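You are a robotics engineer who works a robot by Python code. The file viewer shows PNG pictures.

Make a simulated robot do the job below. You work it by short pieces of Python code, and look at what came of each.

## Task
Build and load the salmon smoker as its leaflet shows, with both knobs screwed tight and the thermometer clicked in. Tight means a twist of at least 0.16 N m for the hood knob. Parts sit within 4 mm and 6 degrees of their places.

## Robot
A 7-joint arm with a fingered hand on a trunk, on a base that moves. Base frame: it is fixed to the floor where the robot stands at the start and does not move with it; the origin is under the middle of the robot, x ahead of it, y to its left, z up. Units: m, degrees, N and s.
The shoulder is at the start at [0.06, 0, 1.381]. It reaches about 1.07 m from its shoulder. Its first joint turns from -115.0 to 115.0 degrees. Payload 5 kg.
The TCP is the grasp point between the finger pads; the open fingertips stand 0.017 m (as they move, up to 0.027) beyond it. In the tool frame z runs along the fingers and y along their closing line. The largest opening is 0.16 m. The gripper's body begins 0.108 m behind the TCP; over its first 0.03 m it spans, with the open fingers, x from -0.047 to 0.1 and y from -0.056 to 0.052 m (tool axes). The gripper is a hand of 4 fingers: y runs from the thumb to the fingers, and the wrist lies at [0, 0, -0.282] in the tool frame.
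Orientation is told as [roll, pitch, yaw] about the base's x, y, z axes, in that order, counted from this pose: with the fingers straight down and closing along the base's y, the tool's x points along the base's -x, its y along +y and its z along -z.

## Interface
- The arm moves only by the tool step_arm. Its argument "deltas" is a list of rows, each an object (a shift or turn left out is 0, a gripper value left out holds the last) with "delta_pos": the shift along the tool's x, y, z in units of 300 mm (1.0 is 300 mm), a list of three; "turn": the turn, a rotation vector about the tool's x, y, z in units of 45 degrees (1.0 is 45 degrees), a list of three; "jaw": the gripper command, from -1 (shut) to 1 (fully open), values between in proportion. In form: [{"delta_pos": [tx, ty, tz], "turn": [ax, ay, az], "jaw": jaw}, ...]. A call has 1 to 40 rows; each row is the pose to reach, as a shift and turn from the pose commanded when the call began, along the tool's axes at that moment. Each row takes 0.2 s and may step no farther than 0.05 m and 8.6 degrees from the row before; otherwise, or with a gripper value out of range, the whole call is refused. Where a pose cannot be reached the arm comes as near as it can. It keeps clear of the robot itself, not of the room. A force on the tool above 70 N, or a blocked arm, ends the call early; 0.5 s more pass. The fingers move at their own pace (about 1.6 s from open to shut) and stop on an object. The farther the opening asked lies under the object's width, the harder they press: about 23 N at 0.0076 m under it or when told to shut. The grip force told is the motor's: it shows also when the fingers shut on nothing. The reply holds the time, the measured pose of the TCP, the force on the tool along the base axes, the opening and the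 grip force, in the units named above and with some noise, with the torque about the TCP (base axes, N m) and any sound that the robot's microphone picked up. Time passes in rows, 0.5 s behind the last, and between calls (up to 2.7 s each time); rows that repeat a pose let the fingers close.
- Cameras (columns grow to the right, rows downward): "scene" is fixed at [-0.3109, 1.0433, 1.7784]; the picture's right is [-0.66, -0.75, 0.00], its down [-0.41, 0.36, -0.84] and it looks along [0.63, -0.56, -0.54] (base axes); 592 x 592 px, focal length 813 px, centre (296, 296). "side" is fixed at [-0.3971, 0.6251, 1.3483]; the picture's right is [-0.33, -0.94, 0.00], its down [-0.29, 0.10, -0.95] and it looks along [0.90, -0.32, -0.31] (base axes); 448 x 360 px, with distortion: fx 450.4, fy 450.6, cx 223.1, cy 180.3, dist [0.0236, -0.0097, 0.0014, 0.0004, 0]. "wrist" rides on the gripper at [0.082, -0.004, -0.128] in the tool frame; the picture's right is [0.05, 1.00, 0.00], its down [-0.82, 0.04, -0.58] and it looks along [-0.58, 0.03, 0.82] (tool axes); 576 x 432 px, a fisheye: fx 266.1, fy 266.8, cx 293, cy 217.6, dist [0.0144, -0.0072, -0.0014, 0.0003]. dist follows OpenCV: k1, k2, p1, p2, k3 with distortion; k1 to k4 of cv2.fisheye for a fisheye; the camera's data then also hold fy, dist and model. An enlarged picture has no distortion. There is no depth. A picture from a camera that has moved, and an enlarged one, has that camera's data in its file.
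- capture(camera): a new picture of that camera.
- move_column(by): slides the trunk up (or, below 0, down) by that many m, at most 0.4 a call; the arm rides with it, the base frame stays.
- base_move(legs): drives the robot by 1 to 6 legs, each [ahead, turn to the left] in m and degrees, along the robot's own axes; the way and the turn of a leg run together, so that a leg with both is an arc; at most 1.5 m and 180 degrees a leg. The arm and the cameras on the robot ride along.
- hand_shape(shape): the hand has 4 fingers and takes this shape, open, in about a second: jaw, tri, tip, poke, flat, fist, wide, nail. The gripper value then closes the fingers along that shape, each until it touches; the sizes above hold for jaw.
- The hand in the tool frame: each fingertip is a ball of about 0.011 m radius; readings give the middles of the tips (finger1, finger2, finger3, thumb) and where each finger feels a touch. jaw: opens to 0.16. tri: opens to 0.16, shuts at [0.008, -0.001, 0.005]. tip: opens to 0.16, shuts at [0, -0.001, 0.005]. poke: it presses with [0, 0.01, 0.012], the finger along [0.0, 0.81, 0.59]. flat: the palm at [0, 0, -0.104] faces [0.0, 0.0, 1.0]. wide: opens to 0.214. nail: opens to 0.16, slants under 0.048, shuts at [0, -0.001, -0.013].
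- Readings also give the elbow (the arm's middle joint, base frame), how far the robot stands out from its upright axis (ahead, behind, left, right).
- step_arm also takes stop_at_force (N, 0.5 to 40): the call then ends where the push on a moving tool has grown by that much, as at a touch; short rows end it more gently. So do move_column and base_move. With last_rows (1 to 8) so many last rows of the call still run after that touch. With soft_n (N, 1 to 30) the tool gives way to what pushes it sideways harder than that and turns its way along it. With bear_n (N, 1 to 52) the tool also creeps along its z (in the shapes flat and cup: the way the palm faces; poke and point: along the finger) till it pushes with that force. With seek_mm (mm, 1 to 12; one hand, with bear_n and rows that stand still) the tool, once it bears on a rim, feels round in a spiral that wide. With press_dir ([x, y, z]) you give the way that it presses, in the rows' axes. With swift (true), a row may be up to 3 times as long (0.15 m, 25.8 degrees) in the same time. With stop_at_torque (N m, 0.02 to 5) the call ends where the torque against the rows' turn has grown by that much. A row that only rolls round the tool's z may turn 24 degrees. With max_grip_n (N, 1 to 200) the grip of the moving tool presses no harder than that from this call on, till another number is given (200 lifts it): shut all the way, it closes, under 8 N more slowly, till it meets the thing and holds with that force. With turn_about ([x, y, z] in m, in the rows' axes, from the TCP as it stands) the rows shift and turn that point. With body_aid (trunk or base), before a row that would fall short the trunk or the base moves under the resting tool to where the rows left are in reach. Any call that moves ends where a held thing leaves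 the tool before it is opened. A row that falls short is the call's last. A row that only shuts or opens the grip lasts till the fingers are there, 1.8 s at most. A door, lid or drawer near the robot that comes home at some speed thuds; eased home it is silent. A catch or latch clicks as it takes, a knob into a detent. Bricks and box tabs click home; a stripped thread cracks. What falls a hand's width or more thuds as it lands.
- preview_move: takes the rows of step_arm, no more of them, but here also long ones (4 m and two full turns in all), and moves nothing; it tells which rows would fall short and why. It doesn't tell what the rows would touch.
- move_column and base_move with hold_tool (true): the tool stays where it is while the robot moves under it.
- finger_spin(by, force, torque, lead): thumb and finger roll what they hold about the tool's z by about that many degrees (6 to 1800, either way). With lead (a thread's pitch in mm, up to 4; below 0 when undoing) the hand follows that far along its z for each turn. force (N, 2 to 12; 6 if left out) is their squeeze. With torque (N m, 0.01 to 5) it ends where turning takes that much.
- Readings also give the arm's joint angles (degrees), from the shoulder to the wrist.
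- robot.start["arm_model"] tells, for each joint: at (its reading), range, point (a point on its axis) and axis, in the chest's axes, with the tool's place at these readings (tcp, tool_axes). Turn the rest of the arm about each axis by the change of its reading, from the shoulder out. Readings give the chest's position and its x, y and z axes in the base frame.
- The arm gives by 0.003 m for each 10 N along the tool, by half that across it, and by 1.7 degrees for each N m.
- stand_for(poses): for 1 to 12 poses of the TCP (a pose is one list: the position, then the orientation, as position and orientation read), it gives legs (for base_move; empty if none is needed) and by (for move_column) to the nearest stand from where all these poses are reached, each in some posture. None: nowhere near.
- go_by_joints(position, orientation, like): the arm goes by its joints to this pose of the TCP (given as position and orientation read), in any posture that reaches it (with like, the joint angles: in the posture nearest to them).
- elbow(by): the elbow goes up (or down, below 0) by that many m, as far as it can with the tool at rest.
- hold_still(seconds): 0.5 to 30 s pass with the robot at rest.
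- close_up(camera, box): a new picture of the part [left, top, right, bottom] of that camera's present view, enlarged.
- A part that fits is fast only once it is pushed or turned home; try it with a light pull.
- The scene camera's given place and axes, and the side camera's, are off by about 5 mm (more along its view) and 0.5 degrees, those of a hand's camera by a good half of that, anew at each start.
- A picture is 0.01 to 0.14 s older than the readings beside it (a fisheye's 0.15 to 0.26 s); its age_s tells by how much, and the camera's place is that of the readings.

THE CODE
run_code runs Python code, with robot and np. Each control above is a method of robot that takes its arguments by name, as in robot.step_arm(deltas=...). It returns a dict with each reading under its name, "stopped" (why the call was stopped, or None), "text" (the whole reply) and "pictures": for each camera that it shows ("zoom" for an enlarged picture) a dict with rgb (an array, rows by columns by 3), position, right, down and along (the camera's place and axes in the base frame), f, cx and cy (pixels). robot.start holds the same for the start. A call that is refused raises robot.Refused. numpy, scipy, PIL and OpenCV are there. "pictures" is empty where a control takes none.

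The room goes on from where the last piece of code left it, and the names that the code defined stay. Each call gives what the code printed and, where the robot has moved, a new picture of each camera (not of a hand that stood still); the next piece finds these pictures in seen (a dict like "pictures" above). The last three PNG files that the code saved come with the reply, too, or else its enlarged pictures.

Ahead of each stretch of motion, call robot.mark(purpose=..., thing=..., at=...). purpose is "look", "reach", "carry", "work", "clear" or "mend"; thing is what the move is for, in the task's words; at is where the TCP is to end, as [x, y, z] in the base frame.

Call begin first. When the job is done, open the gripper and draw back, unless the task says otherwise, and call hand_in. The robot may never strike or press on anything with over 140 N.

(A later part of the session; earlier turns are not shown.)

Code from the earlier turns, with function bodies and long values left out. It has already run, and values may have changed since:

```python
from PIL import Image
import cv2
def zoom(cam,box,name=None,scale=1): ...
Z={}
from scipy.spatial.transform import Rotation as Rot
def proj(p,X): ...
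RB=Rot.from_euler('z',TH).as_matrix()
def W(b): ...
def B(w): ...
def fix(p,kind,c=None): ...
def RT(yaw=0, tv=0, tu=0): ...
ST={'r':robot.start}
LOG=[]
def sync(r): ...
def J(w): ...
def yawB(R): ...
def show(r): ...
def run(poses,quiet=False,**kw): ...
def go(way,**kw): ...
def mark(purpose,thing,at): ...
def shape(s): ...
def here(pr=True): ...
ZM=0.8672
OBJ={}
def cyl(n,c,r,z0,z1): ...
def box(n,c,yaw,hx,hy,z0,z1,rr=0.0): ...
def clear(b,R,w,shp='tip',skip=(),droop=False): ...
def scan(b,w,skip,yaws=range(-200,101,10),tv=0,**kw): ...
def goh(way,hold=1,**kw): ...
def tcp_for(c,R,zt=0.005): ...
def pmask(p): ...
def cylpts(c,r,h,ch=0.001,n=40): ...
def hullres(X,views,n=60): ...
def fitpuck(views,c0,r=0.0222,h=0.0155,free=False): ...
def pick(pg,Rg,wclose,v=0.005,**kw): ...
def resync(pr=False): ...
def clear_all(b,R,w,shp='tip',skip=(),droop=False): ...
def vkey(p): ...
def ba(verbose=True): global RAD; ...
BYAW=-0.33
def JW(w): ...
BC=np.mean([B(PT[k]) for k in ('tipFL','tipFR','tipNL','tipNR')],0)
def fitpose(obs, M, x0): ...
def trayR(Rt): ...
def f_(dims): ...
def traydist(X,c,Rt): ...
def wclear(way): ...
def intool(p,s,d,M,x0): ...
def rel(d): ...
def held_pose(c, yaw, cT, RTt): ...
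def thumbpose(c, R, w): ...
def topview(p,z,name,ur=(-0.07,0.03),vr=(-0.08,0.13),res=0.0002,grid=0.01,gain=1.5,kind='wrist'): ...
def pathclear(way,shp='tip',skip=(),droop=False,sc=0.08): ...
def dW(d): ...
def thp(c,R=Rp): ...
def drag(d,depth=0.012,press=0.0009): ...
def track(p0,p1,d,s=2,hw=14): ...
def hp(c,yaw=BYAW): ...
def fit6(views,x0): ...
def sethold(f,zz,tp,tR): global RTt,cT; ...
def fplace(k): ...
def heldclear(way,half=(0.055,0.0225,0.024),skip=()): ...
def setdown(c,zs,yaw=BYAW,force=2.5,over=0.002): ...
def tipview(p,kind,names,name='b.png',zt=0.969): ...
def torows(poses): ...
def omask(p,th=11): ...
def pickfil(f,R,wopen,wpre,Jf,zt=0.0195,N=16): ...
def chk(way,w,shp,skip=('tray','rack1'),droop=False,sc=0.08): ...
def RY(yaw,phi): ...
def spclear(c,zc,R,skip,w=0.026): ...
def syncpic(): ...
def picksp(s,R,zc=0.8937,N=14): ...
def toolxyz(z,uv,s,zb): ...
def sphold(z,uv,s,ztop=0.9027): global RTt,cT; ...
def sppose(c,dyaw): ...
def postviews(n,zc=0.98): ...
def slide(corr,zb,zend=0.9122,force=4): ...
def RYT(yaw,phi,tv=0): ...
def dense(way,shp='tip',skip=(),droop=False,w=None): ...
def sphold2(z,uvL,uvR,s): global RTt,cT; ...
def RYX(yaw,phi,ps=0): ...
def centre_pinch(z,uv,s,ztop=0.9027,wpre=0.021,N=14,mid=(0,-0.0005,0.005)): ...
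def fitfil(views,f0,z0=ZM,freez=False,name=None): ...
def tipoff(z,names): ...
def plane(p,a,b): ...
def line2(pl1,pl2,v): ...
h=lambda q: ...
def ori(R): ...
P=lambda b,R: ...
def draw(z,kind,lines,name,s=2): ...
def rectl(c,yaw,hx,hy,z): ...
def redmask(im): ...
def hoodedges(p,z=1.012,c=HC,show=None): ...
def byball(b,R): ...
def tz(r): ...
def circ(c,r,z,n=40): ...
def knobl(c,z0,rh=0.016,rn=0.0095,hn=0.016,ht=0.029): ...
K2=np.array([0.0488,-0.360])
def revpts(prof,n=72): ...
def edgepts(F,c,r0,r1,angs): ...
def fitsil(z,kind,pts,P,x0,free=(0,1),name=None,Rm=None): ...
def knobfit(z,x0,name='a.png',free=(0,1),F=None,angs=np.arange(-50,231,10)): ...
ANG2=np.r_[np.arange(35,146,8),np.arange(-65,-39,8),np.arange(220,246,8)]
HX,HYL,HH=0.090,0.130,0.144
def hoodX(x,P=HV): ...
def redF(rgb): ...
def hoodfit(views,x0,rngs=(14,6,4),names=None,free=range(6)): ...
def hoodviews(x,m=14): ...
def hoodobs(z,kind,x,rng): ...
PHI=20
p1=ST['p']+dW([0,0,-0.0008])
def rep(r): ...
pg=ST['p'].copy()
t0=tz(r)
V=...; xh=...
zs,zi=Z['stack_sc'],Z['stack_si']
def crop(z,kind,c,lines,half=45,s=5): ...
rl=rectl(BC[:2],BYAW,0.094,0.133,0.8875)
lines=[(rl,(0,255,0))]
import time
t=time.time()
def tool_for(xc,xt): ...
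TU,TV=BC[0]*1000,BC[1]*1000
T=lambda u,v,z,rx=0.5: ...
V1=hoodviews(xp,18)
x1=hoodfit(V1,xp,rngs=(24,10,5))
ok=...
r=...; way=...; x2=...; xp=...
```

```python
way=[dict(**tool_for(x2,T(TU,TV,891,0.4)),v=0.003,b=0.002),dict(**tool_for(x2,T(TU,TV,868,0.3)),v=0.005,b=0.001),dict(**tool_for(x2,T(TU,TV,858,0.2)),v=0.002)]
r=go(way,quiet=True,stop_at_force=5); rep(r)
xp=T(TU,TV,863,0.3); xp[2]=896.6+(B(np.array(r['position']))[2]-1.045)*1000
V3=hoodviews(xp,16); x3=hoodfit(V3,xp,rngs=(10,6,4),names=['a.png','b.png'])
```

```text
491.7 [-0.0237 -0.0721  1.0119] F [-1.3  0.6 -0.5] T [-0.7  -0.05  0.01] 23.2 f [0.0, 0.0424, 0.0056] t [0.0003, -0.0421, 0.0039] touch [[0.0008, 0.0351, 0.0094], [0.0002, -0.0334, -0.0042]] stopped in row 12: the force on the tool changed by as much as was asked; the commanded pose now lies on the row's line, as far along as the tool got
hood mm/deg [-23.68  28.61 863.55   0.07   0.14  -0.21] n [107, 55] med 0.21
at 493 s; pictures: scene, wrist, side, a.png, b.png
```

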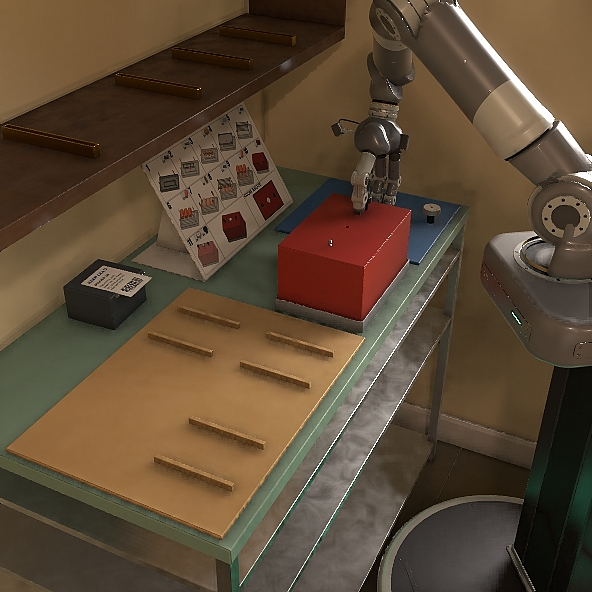

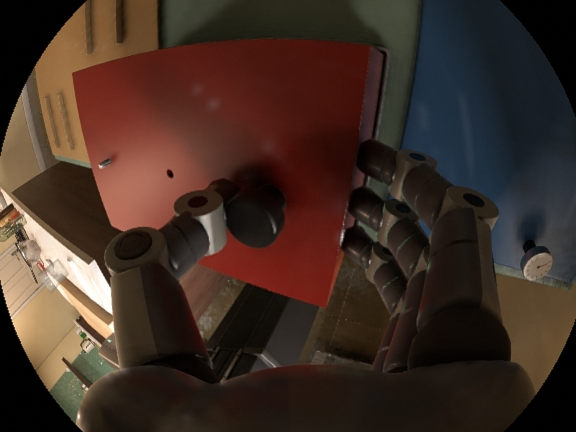

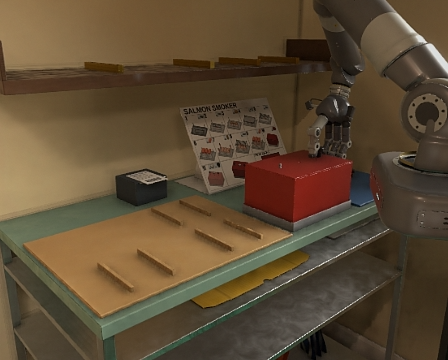

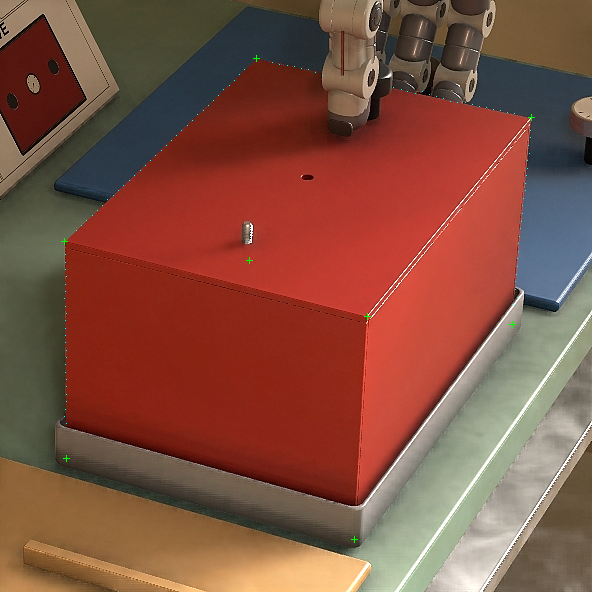

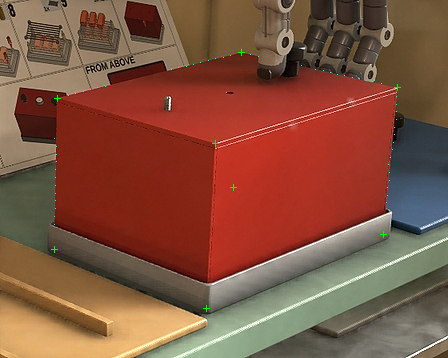

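```python
xh=x3.copy(); ZT=xh[2]*0.001+HH
mark('clear','hood',ST['p'])
r=run([(ST['p'],ST['R'],J(0.11))])
resync(); KR=hoodX(xh,np.array([[0,-0.085,HH]]))[0][:2]; print(KR)
mark('reach','first knob',W([*KR,ZT+0.030]))
r=go([dict(p=W([KR[0],KR[1]-0.008,ZT+0.030]),R=RT(-178,0,3),b=0.004,v=0.02),dict(p=W([*KR,ZT+0.036]),R=RT(-100))])
shape('tip')
r=goh([dict(p=W([*KR,ZT+0.0305]),jaw=J(0.046),v=0.002)],1)
tp,tR,p=here(); print(r['fingertips'],r.get('touch'))
z=zoom('wrist',[243,150,343,250])
ANGF=np.r_[np.arange(0,181,10),np.arange(-60,0,10),np.arange(190,241,10)]; FR_=lambda c:-(c[...,0]-c[...,2])
k=knobfit(z,[*KR,ZT+0.003],angs=ANGF,F=FR_); k3=knobfit(z,k,'a.png',(0,1,2),angs=ANGF,F=FR_)
print('in tool',tR.T@(W(k+[0,0,0.022])-tp),tR.T@(W(k3+[0,0,0.022])-tp))
V=hoodviews(xh,16); xh=hoodfit(V,xh,rngs=(8,4))
```

```text
t 495.5 B [-0.0238 -0.0721  1.012 ] yaw 179.6 z [-0.003  0.383 -0.924] F [-0.7, 0.1, 0.4] T [-0.02, 0.0, -0.02] w 0.109 gf 0.2 stop None
   q [36.9, 45.1, -51.7, 102.3, 23.4, 90.9, -10.8] elb [-0.16  0.13  1.48] chestz 1.22 ['mean force: [-0.02, 0.34, 0.2]', "joints allow a turn about the tool's z of: [240.0, -220.0]", 'stops so far: 1']
[-0.0237 -0.0566]
t 499.4 B [-0.0222 -0.0555  1.0426] yaw -100.2 z [ 0.001  0.003 -1.   ] F [0.2, 0.9, 0.5] T [0.0, 0.0, 0.01] w 0.109 gf 0.2 stop None
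   q [24.0, 27.8, -47.5, 113.8, 11.2, 58.4, -55.5] elb [-0.24  0.18  1.55] chestz 1.2201 ["joints allow a turn about the tool's z of: [320.0, -140.0]", 'stops so far: 1']
None 0.1598 [[0.0297, 0.1234, -0.0142], [-0.0004, 0.0912, 0.006], [-0.0295, 0.124, -0.0143], [0.0004, -0.0893, 0.0047]]
t 501.6 B [-0.0223 -0.0559  1.0367] yaw -100.3 z [ 0.     0.002 -1.   ] F [0.4, -1.2, 0.4] T [0.03, 0.0, -0.02] w 0.093 gf 0.1 stop None
   q [24.4, 28.4, -47.1, 114.0, 12.0, 57.7, -55.6] elb [-0.24  0.18  1.55] chestz 1.2201 ["joints allow a turn about the tool's z of: [320.0, -140.0]", 'stops so far: 1']
actual B [-0.0227 -0.0555  1.0364] yaw -100.27 z [-0.0049  0.0002 -1.    ]  cmd [-0.0237 -0.0566  1.038 ]
[[0.0295, 0.1251, -0.0152], [0.0003, 0.0496, 0.0063], [-0.0302, 0.123, -0.0143], [-0.0006, -0.065, 0.0043]] None
fit [-0.0245 -0.0571  1.0105] res px med 0.5 mean -0.4
fit [-0.0246 -0.0573  1.0103] res px med 0.3 mean -0.1
in tool [-0.0019 -0.0014  0.0039] [-0.0021 -0.0014  0.0041]
hood mm/deg [-23.38  28.26 863.39   0.04   0.05  -0.17] n [97, 56] med 0.20
at 502 s; pictures: scene, wrist, side, a.png
```

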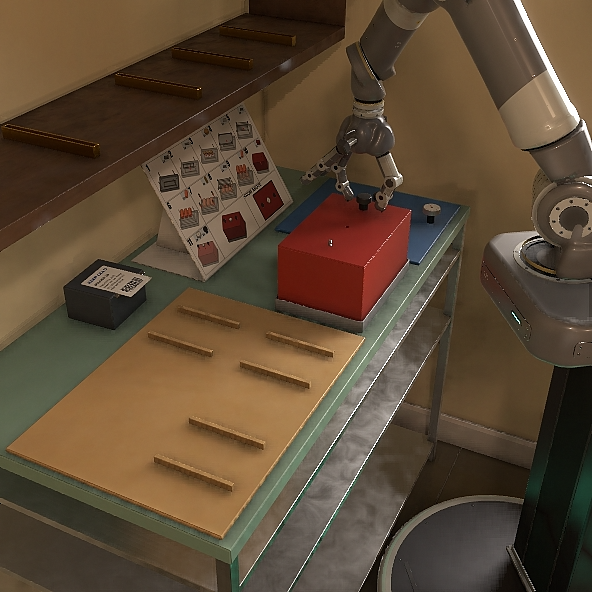

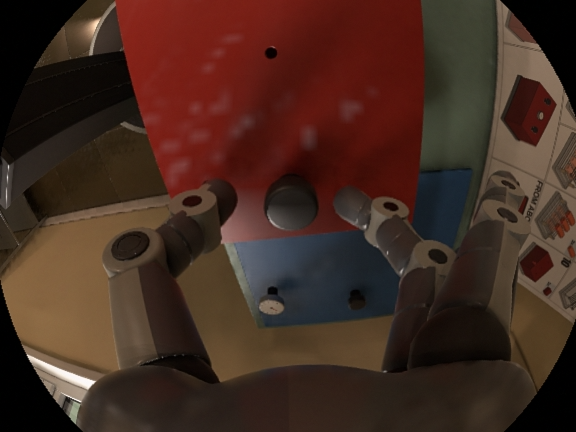

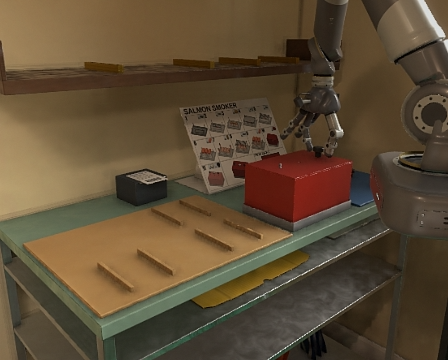

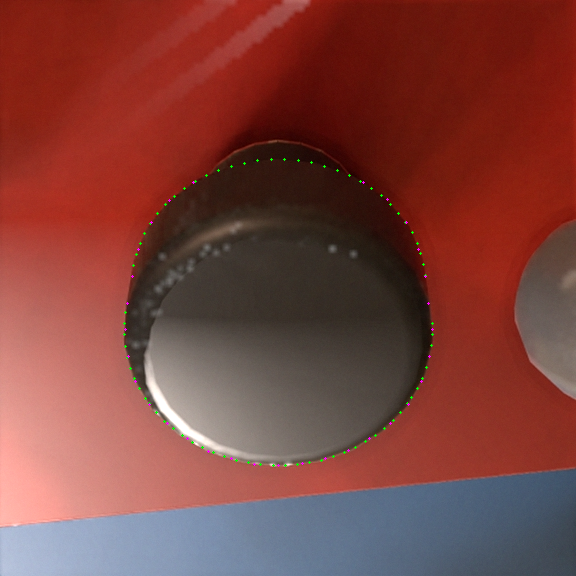

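```python
def knobtool(x0,name='a.png',F=FR_,angs=ANGF):
    tp,tR,p=here(); z=zoom('wrist',[243,150,343,250])
    k=knobfit(z,x0,name,angs=angs,F=F); k3=knobfit(z,k,None,(0,1,2),angs=angs,F=F)
    a=tR.T@(W(k+[0,0,0.022])-tp); b=tR.T@(W(k3+[0,0,0.022])-tp); print('in tool',a,b); return 0.5*(a+b)
off=knobtool([*KR,ZT+0.003])
resync()
p1=rel([off[0],off[1],off[2]-0.0045])
r=run([(p1,ST['R'],J(0.039))]*3)
off=knobtool([*KR,ZT+0.003])
```

```text
actual B [-0.0227 -0.0555  1.0365] yaw -100.27 z [-0.0047  0.0002 -1.    ]  cmd [-0.0237 -0.0566  1.038 ]
fit [-0.0245 -0.0571  1.0105] res px med 0.6 mean -0.6
fit [-0.0246 -0.0573  1.0103] res px med 0.3 mean -0.1
in tool [-0.0019 -0.0015  0.004 ] [-0.0021 -0.0015  0.0042]
t 503.6 B [-0.0246 -0.0595  1.0357] yaw -100.4 z [ 0.001  0.003 -1.   ] F [-0.3, -0.1, 0.7] T [0.03, -0.04, 0.04] w 0.0398 gf 0.0 stop None
   q [24.6, 28.3, -47.1, 114.2, 12.0, 57.5, -55.9] elb [-0.24  0.18  1.55] chestz 1.2201 ['mean force: [0.2, -0.05, -0.16]', "joints allow a turn about the tool's z of: [320.0, -140.0]", 'stops so far: 1']
actual B [-0.0255 -0.0583  1.0372] yaw -100.25 z [-0.0024  0.0002 -1.    ]  cmd [-0.0244 -0.0574  1.037 ]
fit [-0.0251 -0.0587  1.0105] res px med 0.7 mean 0.7
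fit [-0.0251 -0.0583  1.0112] res px med 0.6 mean -0.0
in tool [-0.0003  0.0005  0.0046] [0.0001 0.0005 0.004 ]
at 504 s; pictures: scene, wrist, side, a.png
```

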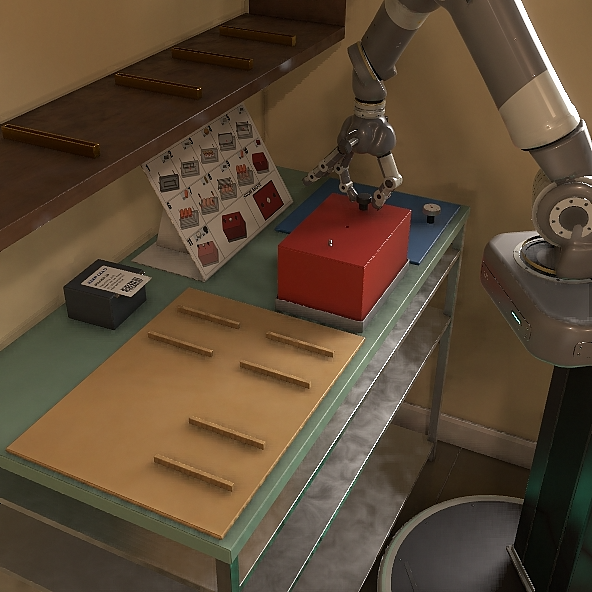

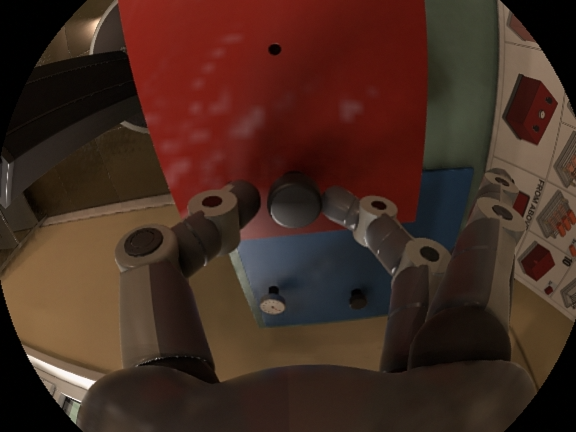

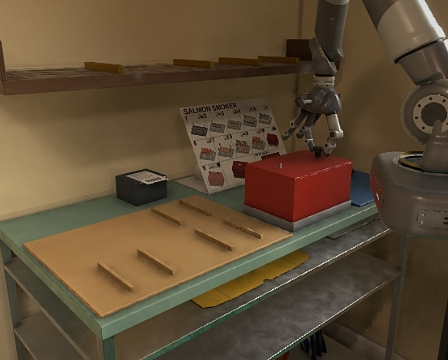

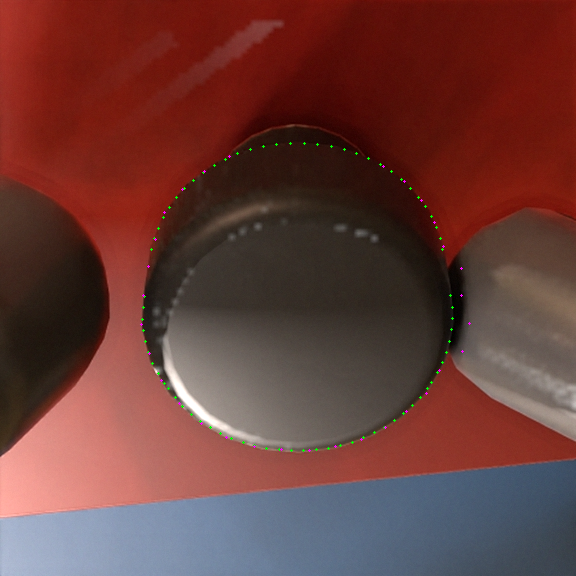

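```python
zi0=zoom('side',[290,135,350,183])
mark('work','first knob',ST['p']+[0,0,-0.003])
r=robot.finger_spin(by=1440,force=10,torque=0.22,lead=1.0); LOG.append(r); print(r['text']); ST['r']=r
sync(r)
zi=zoom('side',[290,135,350,183])
Image.fromarray(np.clip(np.hstack([zi0['rgb'],zi['rgb']])*1.4,0,255).astype(np.uint8)).resize((1792,716),Image.LANCZOS).save('c.png')
V=hoodviews(xh,16); xh=hoodfit(V,xh,rngs=(10,6,4))
```

```text
clock: 566.0
position: [0.7328, -0.0783, 1.0331]
orientation: [-1.3, -0.6, 14.9]
contact_force: [0.5, -0.5, -0.3]
mean force: [-0.11, -0.27, 0.11]
ft_torque: [0.0, 0.0, -0.03]
grip_width: 0.0382
gripper_force: 0.2
shape: tip
fingertips: [[0.0302, 0.1232, -0.0122], [0.0002, 0.0298, 0.0065], [-0.0299, 0.1239, -0.015], [-0.0003, -0.0326, 0.0039]]
joint angles: [5.4, 89.7, -103.0, 115.0, 40.6, 124.8, 148.9]
elbow: [0.5188, 0.2506, 1.233]
trunk travel left (down, up): [-0.83, 0.16]
robot x, y, heading: [0.223, -0.0899, 58.6]
stands out: [0.515, 0.302, 0.345, 0.501]
chest position: [0.2224, -0.0856, 1.2201]
chest axes: [[0.5215, 0.8532, -0.0001], [-0.8532, 0.5215, 0.0001], [0.0001, 0.0, 1.0]]
stops so far: 1
fingers rolled: 987.0
strokes: 7
stopped: the twist at the wrist rose to the torque asked for
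hood mm/deg [-24.59  28.85 863.53   0.26   0.28  -0.43] n [52, 46] med 0.13
at 566 s; pictures: scene, wrist, side, c.png
```

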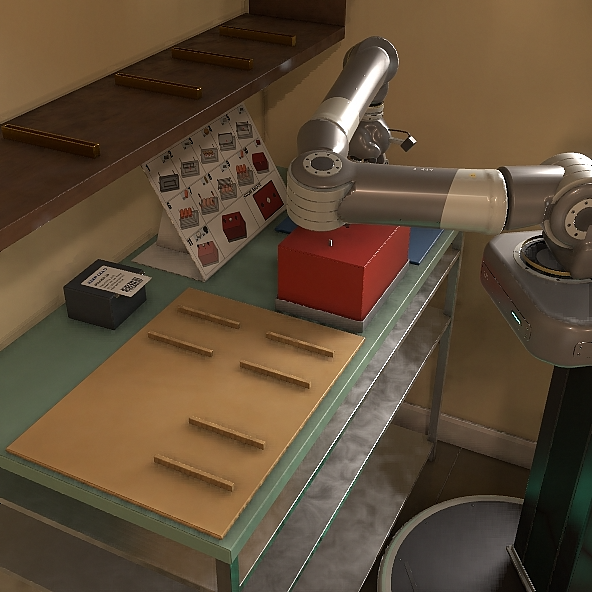

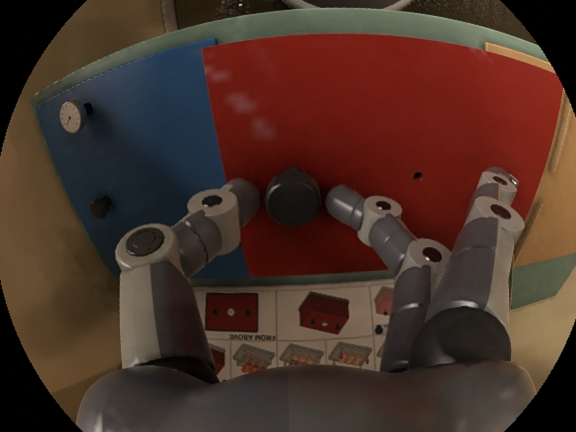

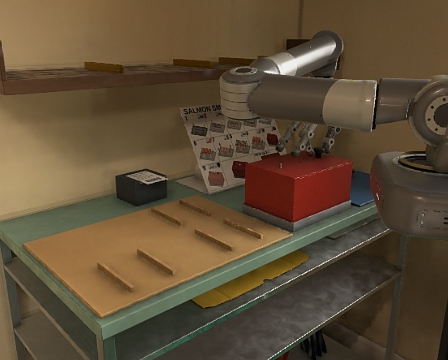

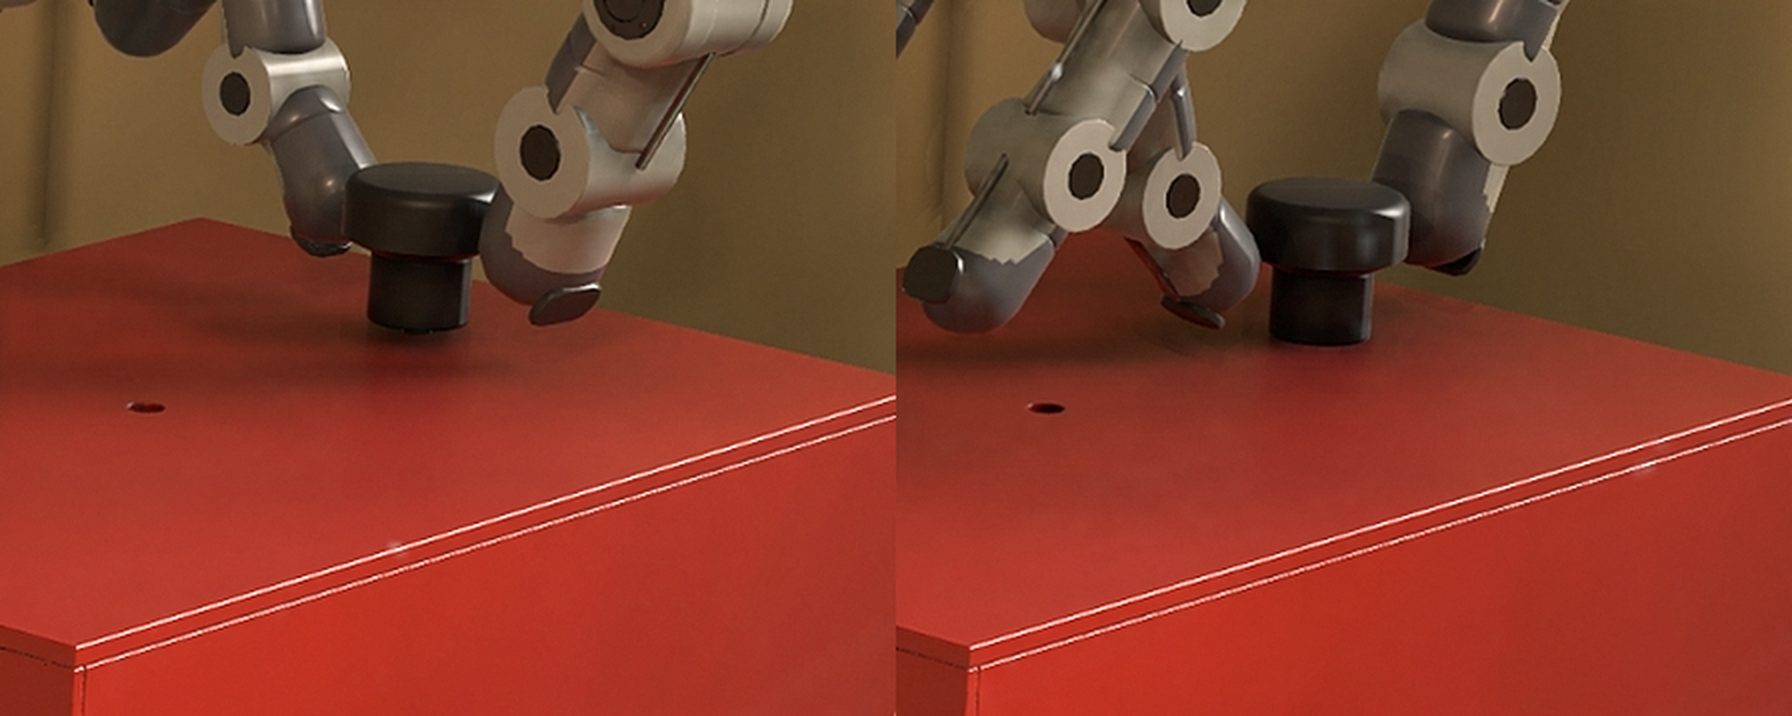

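```python
tp,tR,p=here(); resync()
KR=hoodX(xh,np.array([[0,-0.085,HH]]))[0][:2]; b0=B(ST['p']); print(b0,KR)
mark('clear','first knob',ST['p'])
y0=yawB(ST['R'])-360; print(y0)
ys=np.arange(y0+20,-199,20); ST['jaw']=J(0.05)
r=run([(W([b0[0],b0[1],1.0345]),RT(y_),J(0.05)) for y_ in ys]+[(W([b0[0],b0[1],1.0345]),RT(ys[-1]),J(0.05))]) if False else None
ps=[(ST['p'],ST['R'],J(0.05))]+[(W([b0[0],b0[1],1.0345]),RT(y_),J(0.05)) for y_ in np.arange(y0+8,-199,8)]
print(len(ps)); print(robot.preview_move(deltas=torows(ps))['text'][:300])
```

```text
actual B [-0.0228 -0.056   1.0337] yaw -7.59 z [ 0.0071 -0.0233 -0.9997]  cmd [-0.0227 -0.0575  1.0331]
[-0.0228 -0.0566  1.0335] [-0.0245 -0.0568]
-367.63221236507525
22
every row is in reach
fingertips at the last pose, as now bent (base frame): [[0.768, -0.199, 1.048], [0.734, -0.108, 1.029], [0.708, -0.203, 1.05], [0.73, -0.046, 1.031]]
at 566 s; pictures: scene, wrist, side
```

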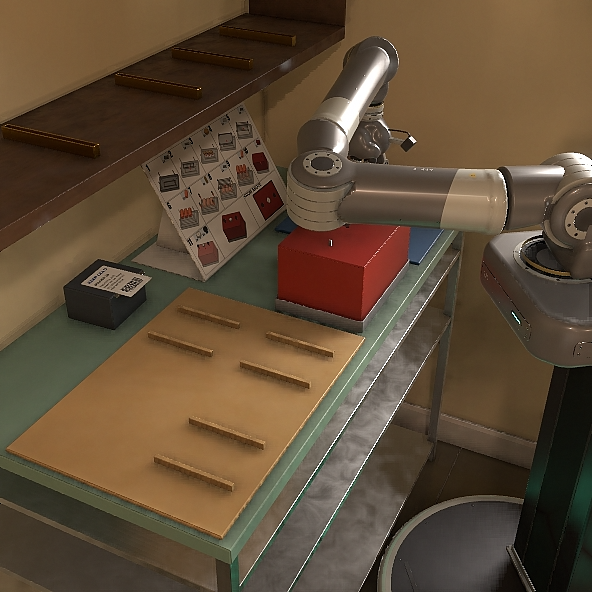

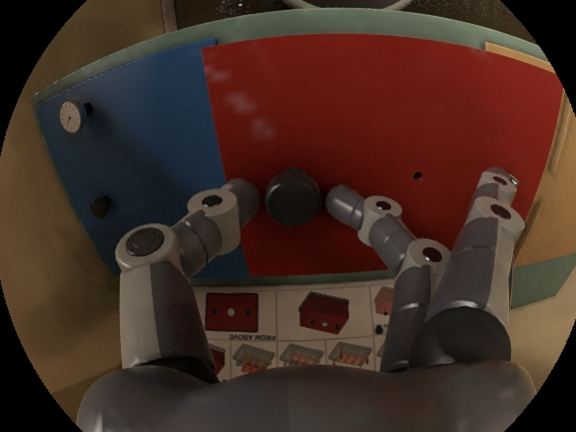

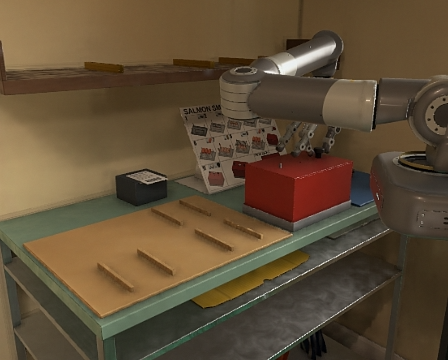

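```python
r=run(ps)
r=robot.elbow(by=0.32); LOG.append(r); ST['r']=r; show(r); 
off=knobtool([*KR,ZT])
```

```text
t 571.1 B [-0.0223 -0.057   1.0343] yaw 160.7 z [ 0.     0.006 -1.   ] F [0.2, -1.0, 0.7] T [0.01, 0.0, -0.02] w 0.0487 gf 0.0 stop None
   q [6.8, 49.9, -76.4, 114.1, 33.9, 76.4, 16.0] elb [-0.17  0.28  1.46] chestz 1.2219 ["joints allow a turn about the tool's z of: [220.0, -270.0]", 'stops so far: 1']
t 573.2 B [-0.0224 -0.0561  1.0345] yaw 160.5 z [-0.001  0.002 -1.   ] F [0.5, 0.3, 0.0] T [-0.03, 0.0, -0.02] w 0.0488 gf 0.1 stop None
   q [33.5, 25.0, -35.5, 114.2, 5.2, 54.6, 51.0] elb [-0.26  0.15  1.56] chestz 1.2199 ['out of reach, approached as far as the arm can: row 1', 'stops so far: 1']
actual B [-0.0238 -0.0558  1.0343] yaw 160.39 z [-0.003   0.0032 -1.    ]  cmd [-0.0228 -0.0566  1.0345]
fit [-0.0272 -0.0555  1.0075] res px med 0.6 mean 0.6
fit [-0.0269 -0.0556  1.008 ] res px med 0.4 mean -0.1
in tool [-0.0033  0.0009  0.0047] [-0.003   0.0009  0.0043]
at 573 s; pictures: scene, wrist, side, a.png
```

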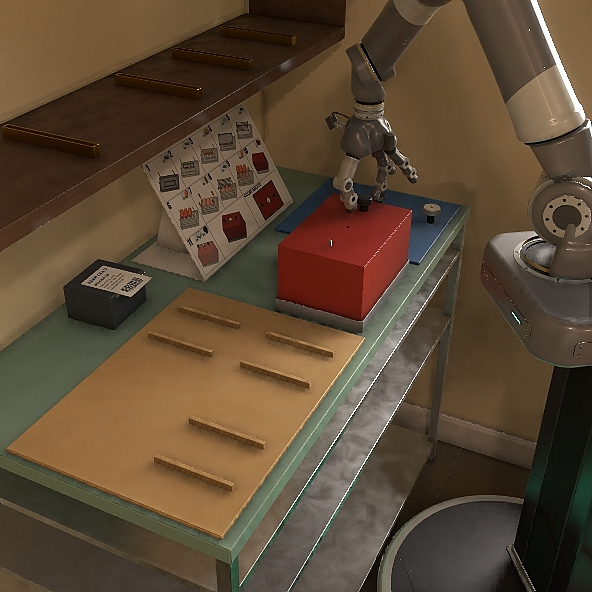

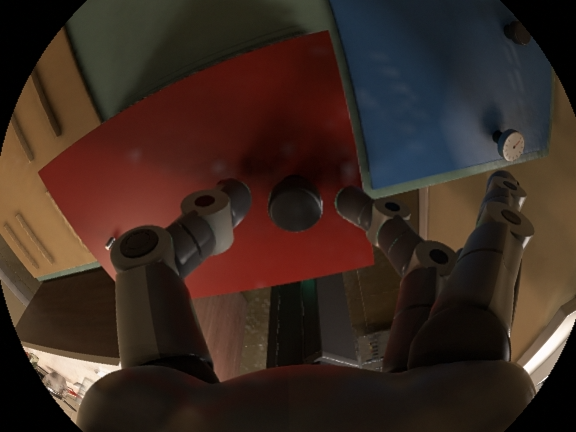

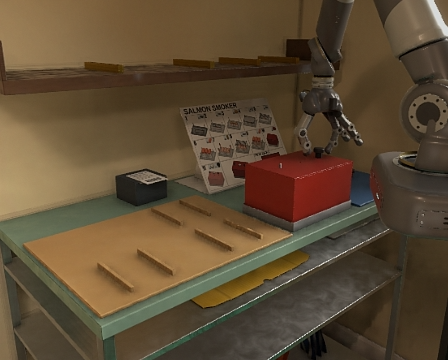

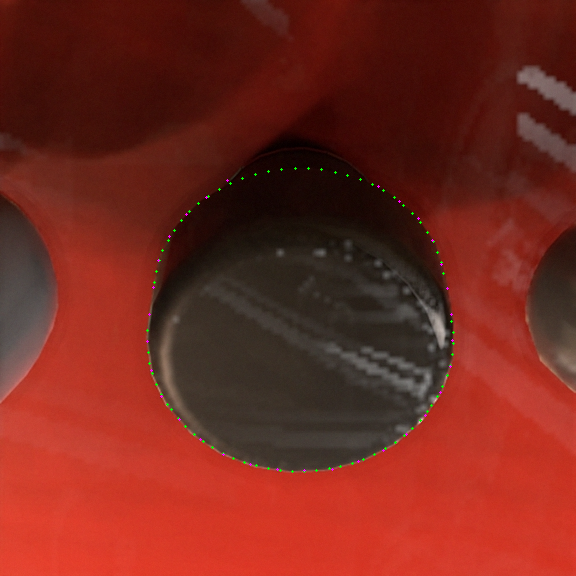

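```python
resync(); p1=rel([off[0]+0.0003,off[1],0.0])
mark('work','first knob',p1)
r=run([(p1,ST['R'],J(0.038)),(p1,ST['R'],J(0.038)),(p1,ST['R'],-1),(p1,ST['R'],-1)],max_grip_n=200); rep(r)
y0=yawB(ST['R'])
r=run([(ST['p'],RT(y0-1.5*i),-1) for i in range(1,17)],stop_at_torque=0.19); rep(r); print(r['text'])
V=hoodviews(xh,16); xh=hoodfit(V,xh,rngs=(8,4))
```

```text
t 575.3 B [-0.0259 -0.0565  1.0344] yaw 160.5 z [-0.002  0.001 -1.   ] F [0.2, -0.2, 0.1] T [-0.01, -0.01, 0.06] w 0.0266 gf 23.2 stop None
   q [33.4, 24.7, -35.7, 114.7, 5.2, 54.3, 51.0] elb [-0.26  0.15  1.56] chestz 1.2199 ['mean force: [0.25, -0.26, 0.09]', 'touch: [-, [-0.0002, 0.0154, 0.0068], -, [0.0001, -0.0145, 0.0037]]', "joints allow a turn about the tool's z of: [220.0, -270.0]", 'stops so far: 1']
575.3 [-0.0259 -0.0565  1.0344] F [ 0.1 -0.3  0.1] T [-0.01 -0.01  0.06] 23.2 f [0.0001, 0.0227, 0.006] t [0.0002, -0.0245, 0.0029] touch [[-0.0002, 0.0154, 0.0068], [0.0001, -0.0145, 0.0037]] None
t 576.5 B [-0.0259 -0.0565  1.0344] yaw 158.2 z [-0.004 -0.006 -1.   ] F [-0.5, -0.2, 0.2] T [0.0, 0.01, 0.11] w 0.0266 gf 22.7 stop stopped in row 4: the torque grew by the amount asked; the commanded pose is now the measured one
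   q [32.7, 24.9, -36.4, 114.7, 5.3, 54.4, 53.1] elb [-0.26  0.15  1.56] chestz 1.22 ['touch: [-, [0.0001, 0.0153, 0.0073], -, [0.0003, -0.0151, 0.0042]]', "joints allow a turn about the tool's z of: [220.0, -270.0]", 'stops so far: 1', 'stopped in row 4: the torque grew by the amount asked; the commanded pose is now the measured one']
576.5 [-0.0259 -0.0565  1.0344] F [-0.5  0.   0.2] T [0.   0.01 0.11] 22.7 f [0.0001, 0.0227, 0.006] t [0.0002, -0.0245, 0.0029] touch [[0.0001, 0.0153, 0.0073], [0.0003, -0.0151, 0.0042]] stopped in row 4: the torque grew by the amount asked; the commanded pose is now the measured one
clock: 576.5
position: [0.7295, -0.0786, 1.0344]
orientation: [0.4, -0.1, -179.2]
contact_force: [-0.5, -0.2, 0.2]
ft_torque: [0.0, 0.01, 0.11]
grip_width: 0.0266
gripper_force: 22.7
shape: tip
fingertips: [[0.0302, 0.0992, 0.0031], [0.0001, 0.0227, 0.006], [-0.0303, 0.0959, 0.0037], [0.0002, -0.0245, 0.0029]]
touch: [-, [0.0001, 0.0153, 0.0073], -, [0.0003, -0.0151, 0.0042]]
joint angles: [32.7, 24.9, -36.4, 114.7, 5.3, 54.4, 53.1]
elbow: [0.4358, 0.0247, 1.5581]
joints allow a turn about the tool's z of: [220.0, -270.0]
trunk travel left (down, up): [-0.83, 0.16]
robot x, y, heading: [0.223, -0.0899, 58.6]
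stands out: [0.348, 0.302, 0.345, 0.523]
chest position: [0.2218, -0.0874, 1.22]
chest axes: [[0.5215, 0.8533, 0.0], [-0.8533, 0.5215, 0.0], [0.0001, 0.0, 1.0]]
stops so far: 1
stopped in row 4: the torque grew by the amount asked; the commanded pose is now the measured one
hood mm/deg [-24.31  28.29 863.45   0.09   0.14  -0.56] n [102, 51] med 0.19
at 576 s; pictures: scene, wrist, side, 956_zoom.png, 957_zoom.png
```

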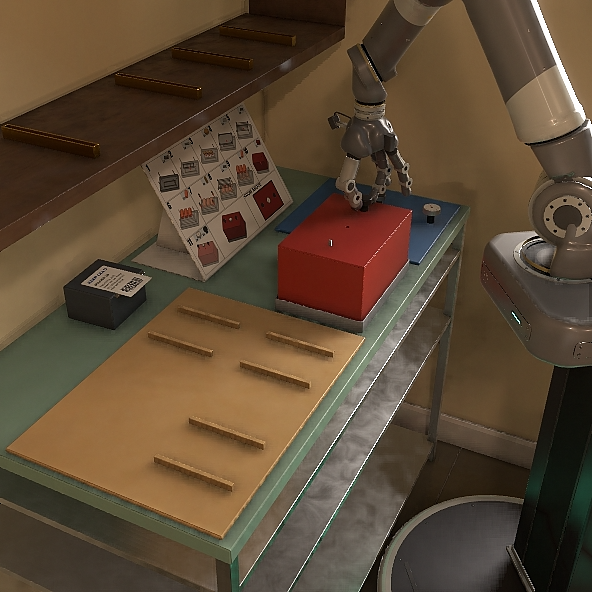

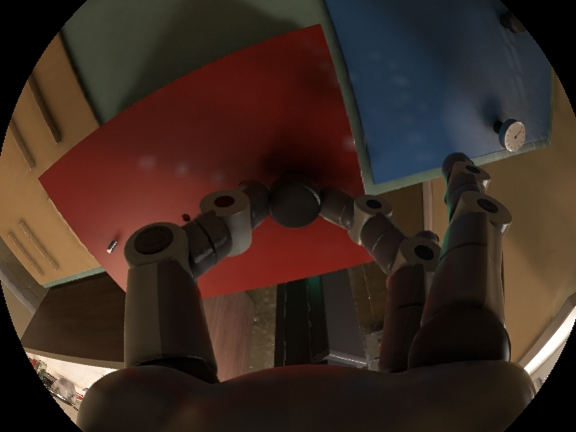

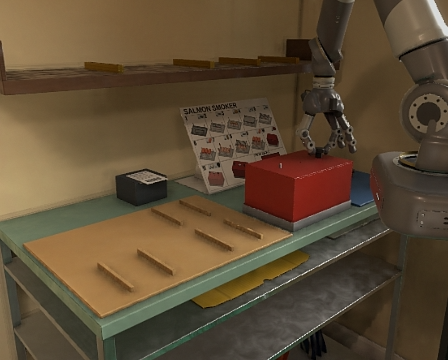

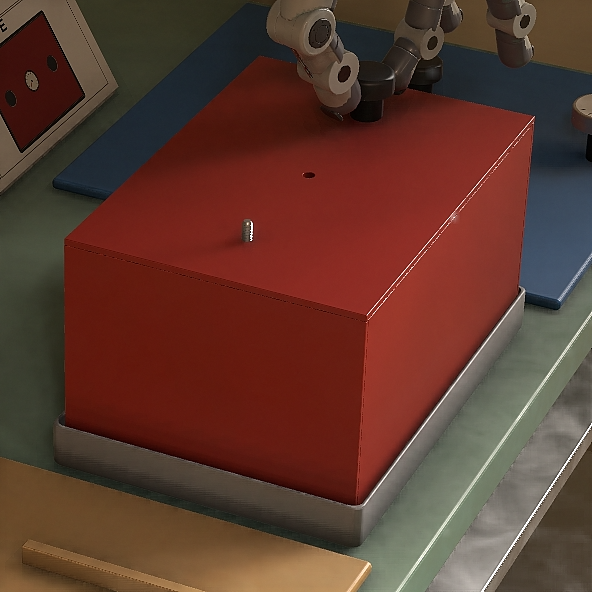

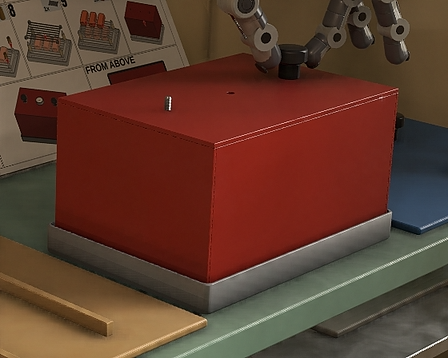

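```python
box('hood',xh[:2]*0.001,xh[5],0.09,0.13,0.8635,ZT,0.0)
KR=hoodX(xh,np.array([[0,-0.085,HH]]))[0][:2]
cyl('kR',KR,0.0165,ZT,ZT+0.0285)
mark('clear','first knob',ST['p']+[0,0,0.03])
r=run([(ST['p'],ST['R'],J(0.05))]); b0=B(ST['p'])
way=[dict(p=W(b0+[0,0,0.04]),b=0.012),dict(p=W([0.02,-0.22,1.07]),R=RT(-135),b=0.08),dict(p=W([*K2,0.98]),R=RT(-90),b=0.04),dict(p=W([*K2,0.925]),v=0.02)]
print(dense(way,'tip',w=0.05))
mark('reach','second knob',W([*K2,0.894]))
r=goh(way,1)
FB_=lambda c:c[...,0]-c[...,2]
tp,tR,p=here(); z=zoom('wrist',[243,130,343,230])
k=knobfit(z,[*K2,ZM],angs=ANGF,F=FB_); k3=knobfit(z,k,None,(0,1,2),angs=ANGF,F=FB_)
```

```text
t 578.0 B [-0.0259 -0.0565  1.0344] yaw 157.9 z [-0.004 -0.004 -1.   ] F [0.2, 0.0, 0.2] T [-0.01, 0.01, 0.0] w 0.0495 gf 0.1 stop None
   q [32.7, 24.9, -36.4, 114.7, 5.4, 54.4, 53.2] elb [-0.26  0.15  1.56] chestz 1.2199 ['mean force: [0.05, 0.21, 0.2]', "joints allow a turn about the tool's z of: [220.0, -270.0]", 'stops so far: 1']
[('kR', 9.0), ('kn2', 20.1), ('hood', 53.2), ('shelf', 118.8)]
t 582.3 B [ 0.0477 -0.3598  0.9241] yaw -90.3 z [-0.002  0.002 -1.   ] F [-0.9, -0.4, 1.3] T [-0.01, 0.0, -0.01] w 0.0496 gf 0.1 stop None
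   q [78.3, 62.8, -8.9, 56.9, -10.9, 71.7, -70.4] elb [-0.19 -0.08  1.36] chestz 1.22 ["joints allow a turn about the tool's z of: [280.0, -110.0]", 'stops so far: 1']
actual B [ 0.047  -0.3601  0.9242] yaw -90.19 z [-0.0028 -0.0032 -1.    ]  cmd [ 0.0488 -0.36    0.925 ]
fit [ 0.0485 -0.3629  0.8672] res px med 1.6 mean 1.4
fit [ 0.0485 -0.3617  0.8692] res px med 0.3 mean 0.0
at 582 s; pictures: scene, wrist, side, a.png
```

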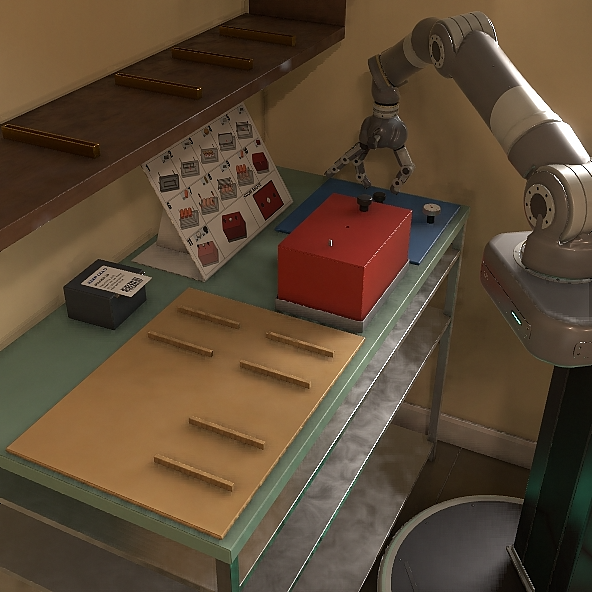

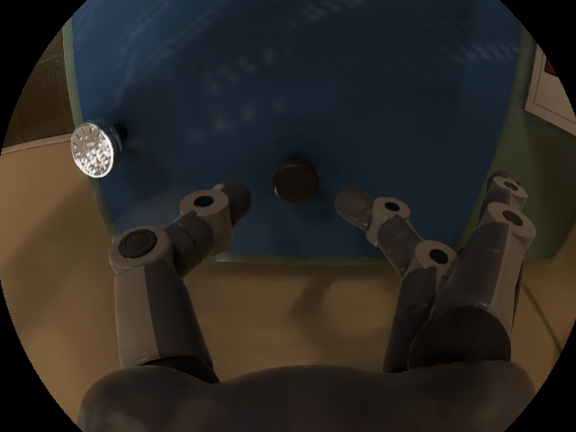

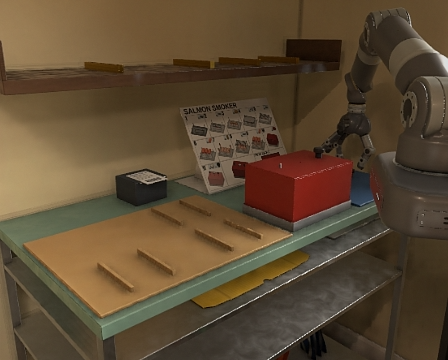

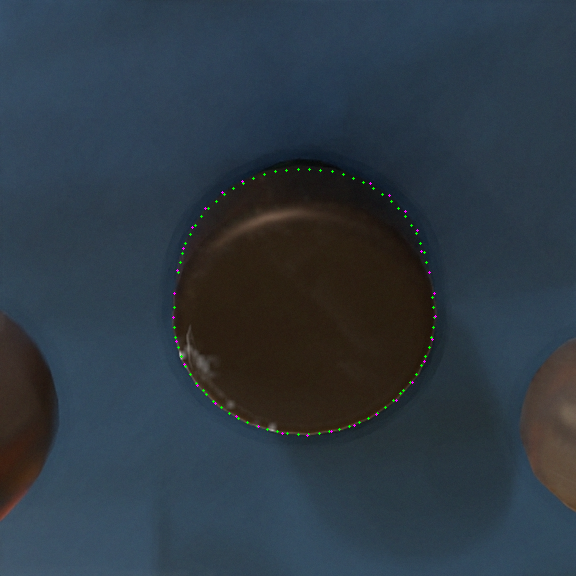

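```python
resync(); pgk=W([k3[0],k3[1],k3[2]+0.0267])
r=go([dict(p=pgk+[0,0,0.014],R=RT(-90),v=0.01,b=0.004),dict(p=pgk,v=0.005)],stop_at_force=4)
off=knobtool(k3,F=FB_)
if not r['stopped'] and np.abs(off[:2]).max()<0.005:
    p1=rel([off[0]*0.8,(off[1]+0.0004)*0.8,0])
    r=run([(p1,ST['R'],J(0.038)),(p1,ST['R'],J(0.038)),(p1,ST['R'],-1),(p1,ST['R'],-1)],max_grip_n=12); rep(r)
    tp,tR,p=here(); z=zoom('wrist',[243,150,343,250])
    k=knobfit(z,k3,angs=ANG2,F=FB_); print('in tool',tR.T@(W(k+[0,0,0.022])-tp))
```

```text
t 583.9 B [ 0.0487 -0.3621  0.8953] yaw -90.3 z [ 0.007  0.007 -1.   ] F [-0.7, -0.5, -0.7] T [-0.02, 0.0, -0.01] w 0.0496 gf 0.1 stop None
   q [78.9, 65.5, -8.3, 56.0, -9.8, 69.3, -69.9] elb [-0.18 -0.09  1.34] chestz 1.2199 ["joints allow a turn about the tool's z of: [270.0, -120.0]", 'stops so far: 1']
actual B [ 0.0465 -0.361   0.8944] yaw -90.24 z [ 0.0057  0.0035 -1.    ]  cmd [ 0.0485 -0.3617  0.8959]
fit [ 0.0468 -0.3603  0.8692] res px med 7.5 mean -3.0
fit [ 0.0469 -0.3605  0.866 ] res px med 0.4 mean -0.1
in tool [0.0007 0.0003 0.0032] [0.0005 0.0003 0.0064]
t 586.2 B [ 0.0499 -0.3618  0.8937] yaw -90.3 z [ 0.007  0.007 -1.   ] F [0.0, 0.2, 0.6] T [-0.01, 0.0, -0.01] w 0.0266 gf 12.3 stop None
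   q [78.8, 65.6, -8.3, 55.8, -9.8, 69.4, -69.9] elb [-0.18 -0.09  1.35] chestz 1.2199 ['mean force: [-0.02, 0.04, 0.16]', 'touch: [-, [0.0006, 0.0144, 0.0067], -, [-0.0004, -0.0164, 0.0048]]', "joints allow a turn about the tool's z of: [270.0, -120.0]", 'stops so far: 1']
586.2 [ 0.0499 -0.3618  0.8937] F [0.1 0.2 0.6] T [-0.01  0.   -0.01] 12.3 f [0.0004, 0.022, 0.0057] t [0.0003, -0.0259, 0.0039] touch [[0.0006, 0.0144, 0.0067], [-0.0004, -0.0164, 0.0048]] None
actual B [ 0.0482 -0.3612  0.8945] yaw -90.28 z [ 0.0048  0.0013 -1.    ]  cmd [ 0.0491 -0.3613  0.8959]
fit [ 0.047  -0.3604  0.8692] res px med 0.7 mean -0.7
in tool [ 0.0007 -0.0012  0.0032]
at 586 s; pictures: scene, wrist, side, a.png
```

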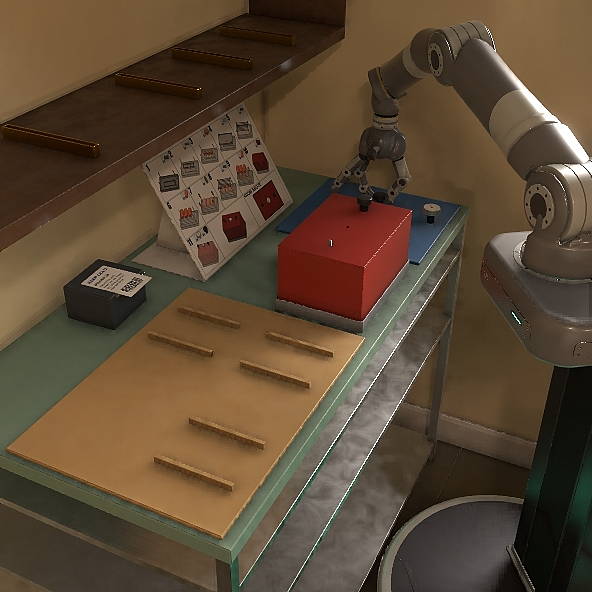

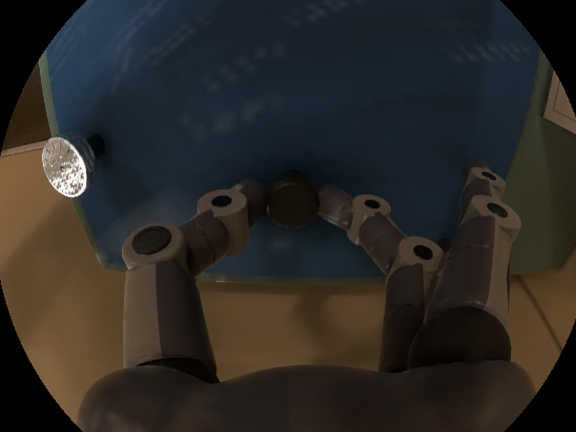

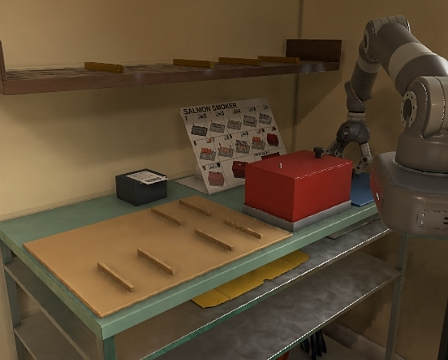

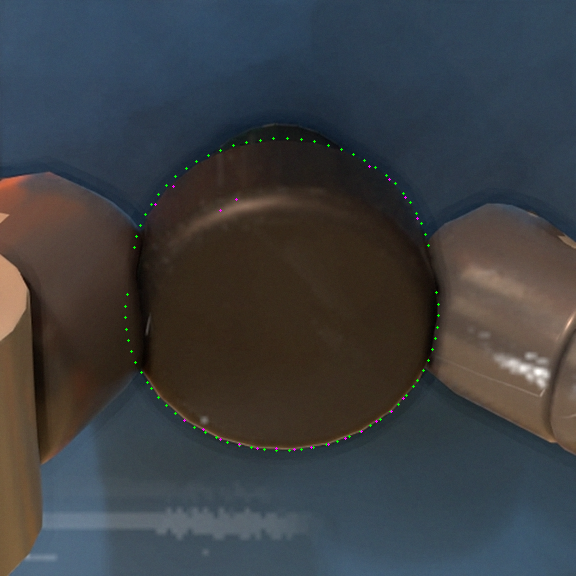

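```python
cT=np.array([0.0003,-0.001,0.0262]); RTt=tR.T@RB; del OBJ['kn2']
SL=hoodX(xh,np.array([[0,0.085,HH]]))[0][:2]; print(SL)
resync(); b0=B(ST['p']+ST['R']@cT)
way=[dict(**hp([b0[0],b0[1],0.93],0),v=0.02,b=0.02),dict(**hp([b0[0]-0.01,b0[1]+0.06,1.05],0),b=0.08),dict(**hp([SL[0]+0.015,-0.05,1.062],0),b=0.08),dict(**hp([SL[0],SL[1],1.052],0),b=0.02),dict(**hp([SL[0],SL[1],ZT+0.019],0),v=0.01)]
print(dense(way,'tip',w=0.032,droop=True)); heldclear(way,half=(0.016,0.016,0.028))
mark('carry','second knob',hp([*SL,ZT+0.004],0)['p'])
r=goh(way,1); rep(r)
tp,tR,p=here()
def zat(kind,b,half,name=None,scale=1):
    x,y=proj(fix(robot.start['pictures'][kind],kind),W(np.array(b,float)))[0]; hy=half if kind=='scene' else half*0.8
    return zoom(kind,[x-half,y-hy,x+half,y+hy],name,scale)
zs=zat('scene',[*SL,ZT+0.022],24,'b.png'); zi=zat('side',[*SL,ZT+0.022],28,'c.png',2)
```

```text
[-0.0231  0.113 ]
[('hood', 28.5), ('kR', 33.1), ('th', 65.3), ('shelf', 108.3)]
held clearance [('hood', np.float64(19.0)), ('kR', np.float64(23.4)), ('f2L', np.float64(47.8)), ('f2M', np.float64(70.3))]
t 590.6 B [-0.0229  0.1125  1.0548] yaw -90.3 z [ 0.007  0.005 -1.   ] F [0.8, 0.9, -0.8] T [0.03, 0.01, 0.0] w 0.0265 gf 12.4 stop None
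   q [39.4, 12.9, -4.1, 122.7, -11.8, 51.5, -21.9] elb [-0.32  0.15  1.59] chestz 1.22 ['touch: [-, [-0.0002, 0.0147, 0.007], -, [0.0003, -0.0159, 0.0055]]', "joints allow a turn about the tool's z of: [310.0, -160.0]", 'stops so far: 1']
590.6 [-0.0229  0.1125  1.0548] F [ 1.1  0.5 -0.8] T [ 0.03 -0.    0.  ] 12.4 f [0.0004, 0.022, 0.0057] t [0.0003, -0.0259, 0.0039] touch [[-0.0002, 0.0147, 0.007], [0.0003, -0.0159, 0.0055]] None
actual B [-0.0226  0.1133  1.0553] yaw -90.26 z [ 0.0059  0.0025 -1.    ]  cmd [-0.0223  0.1127  1.0527]
at 591 s; pictures: scene, wrist, side, b.png, c.png
```

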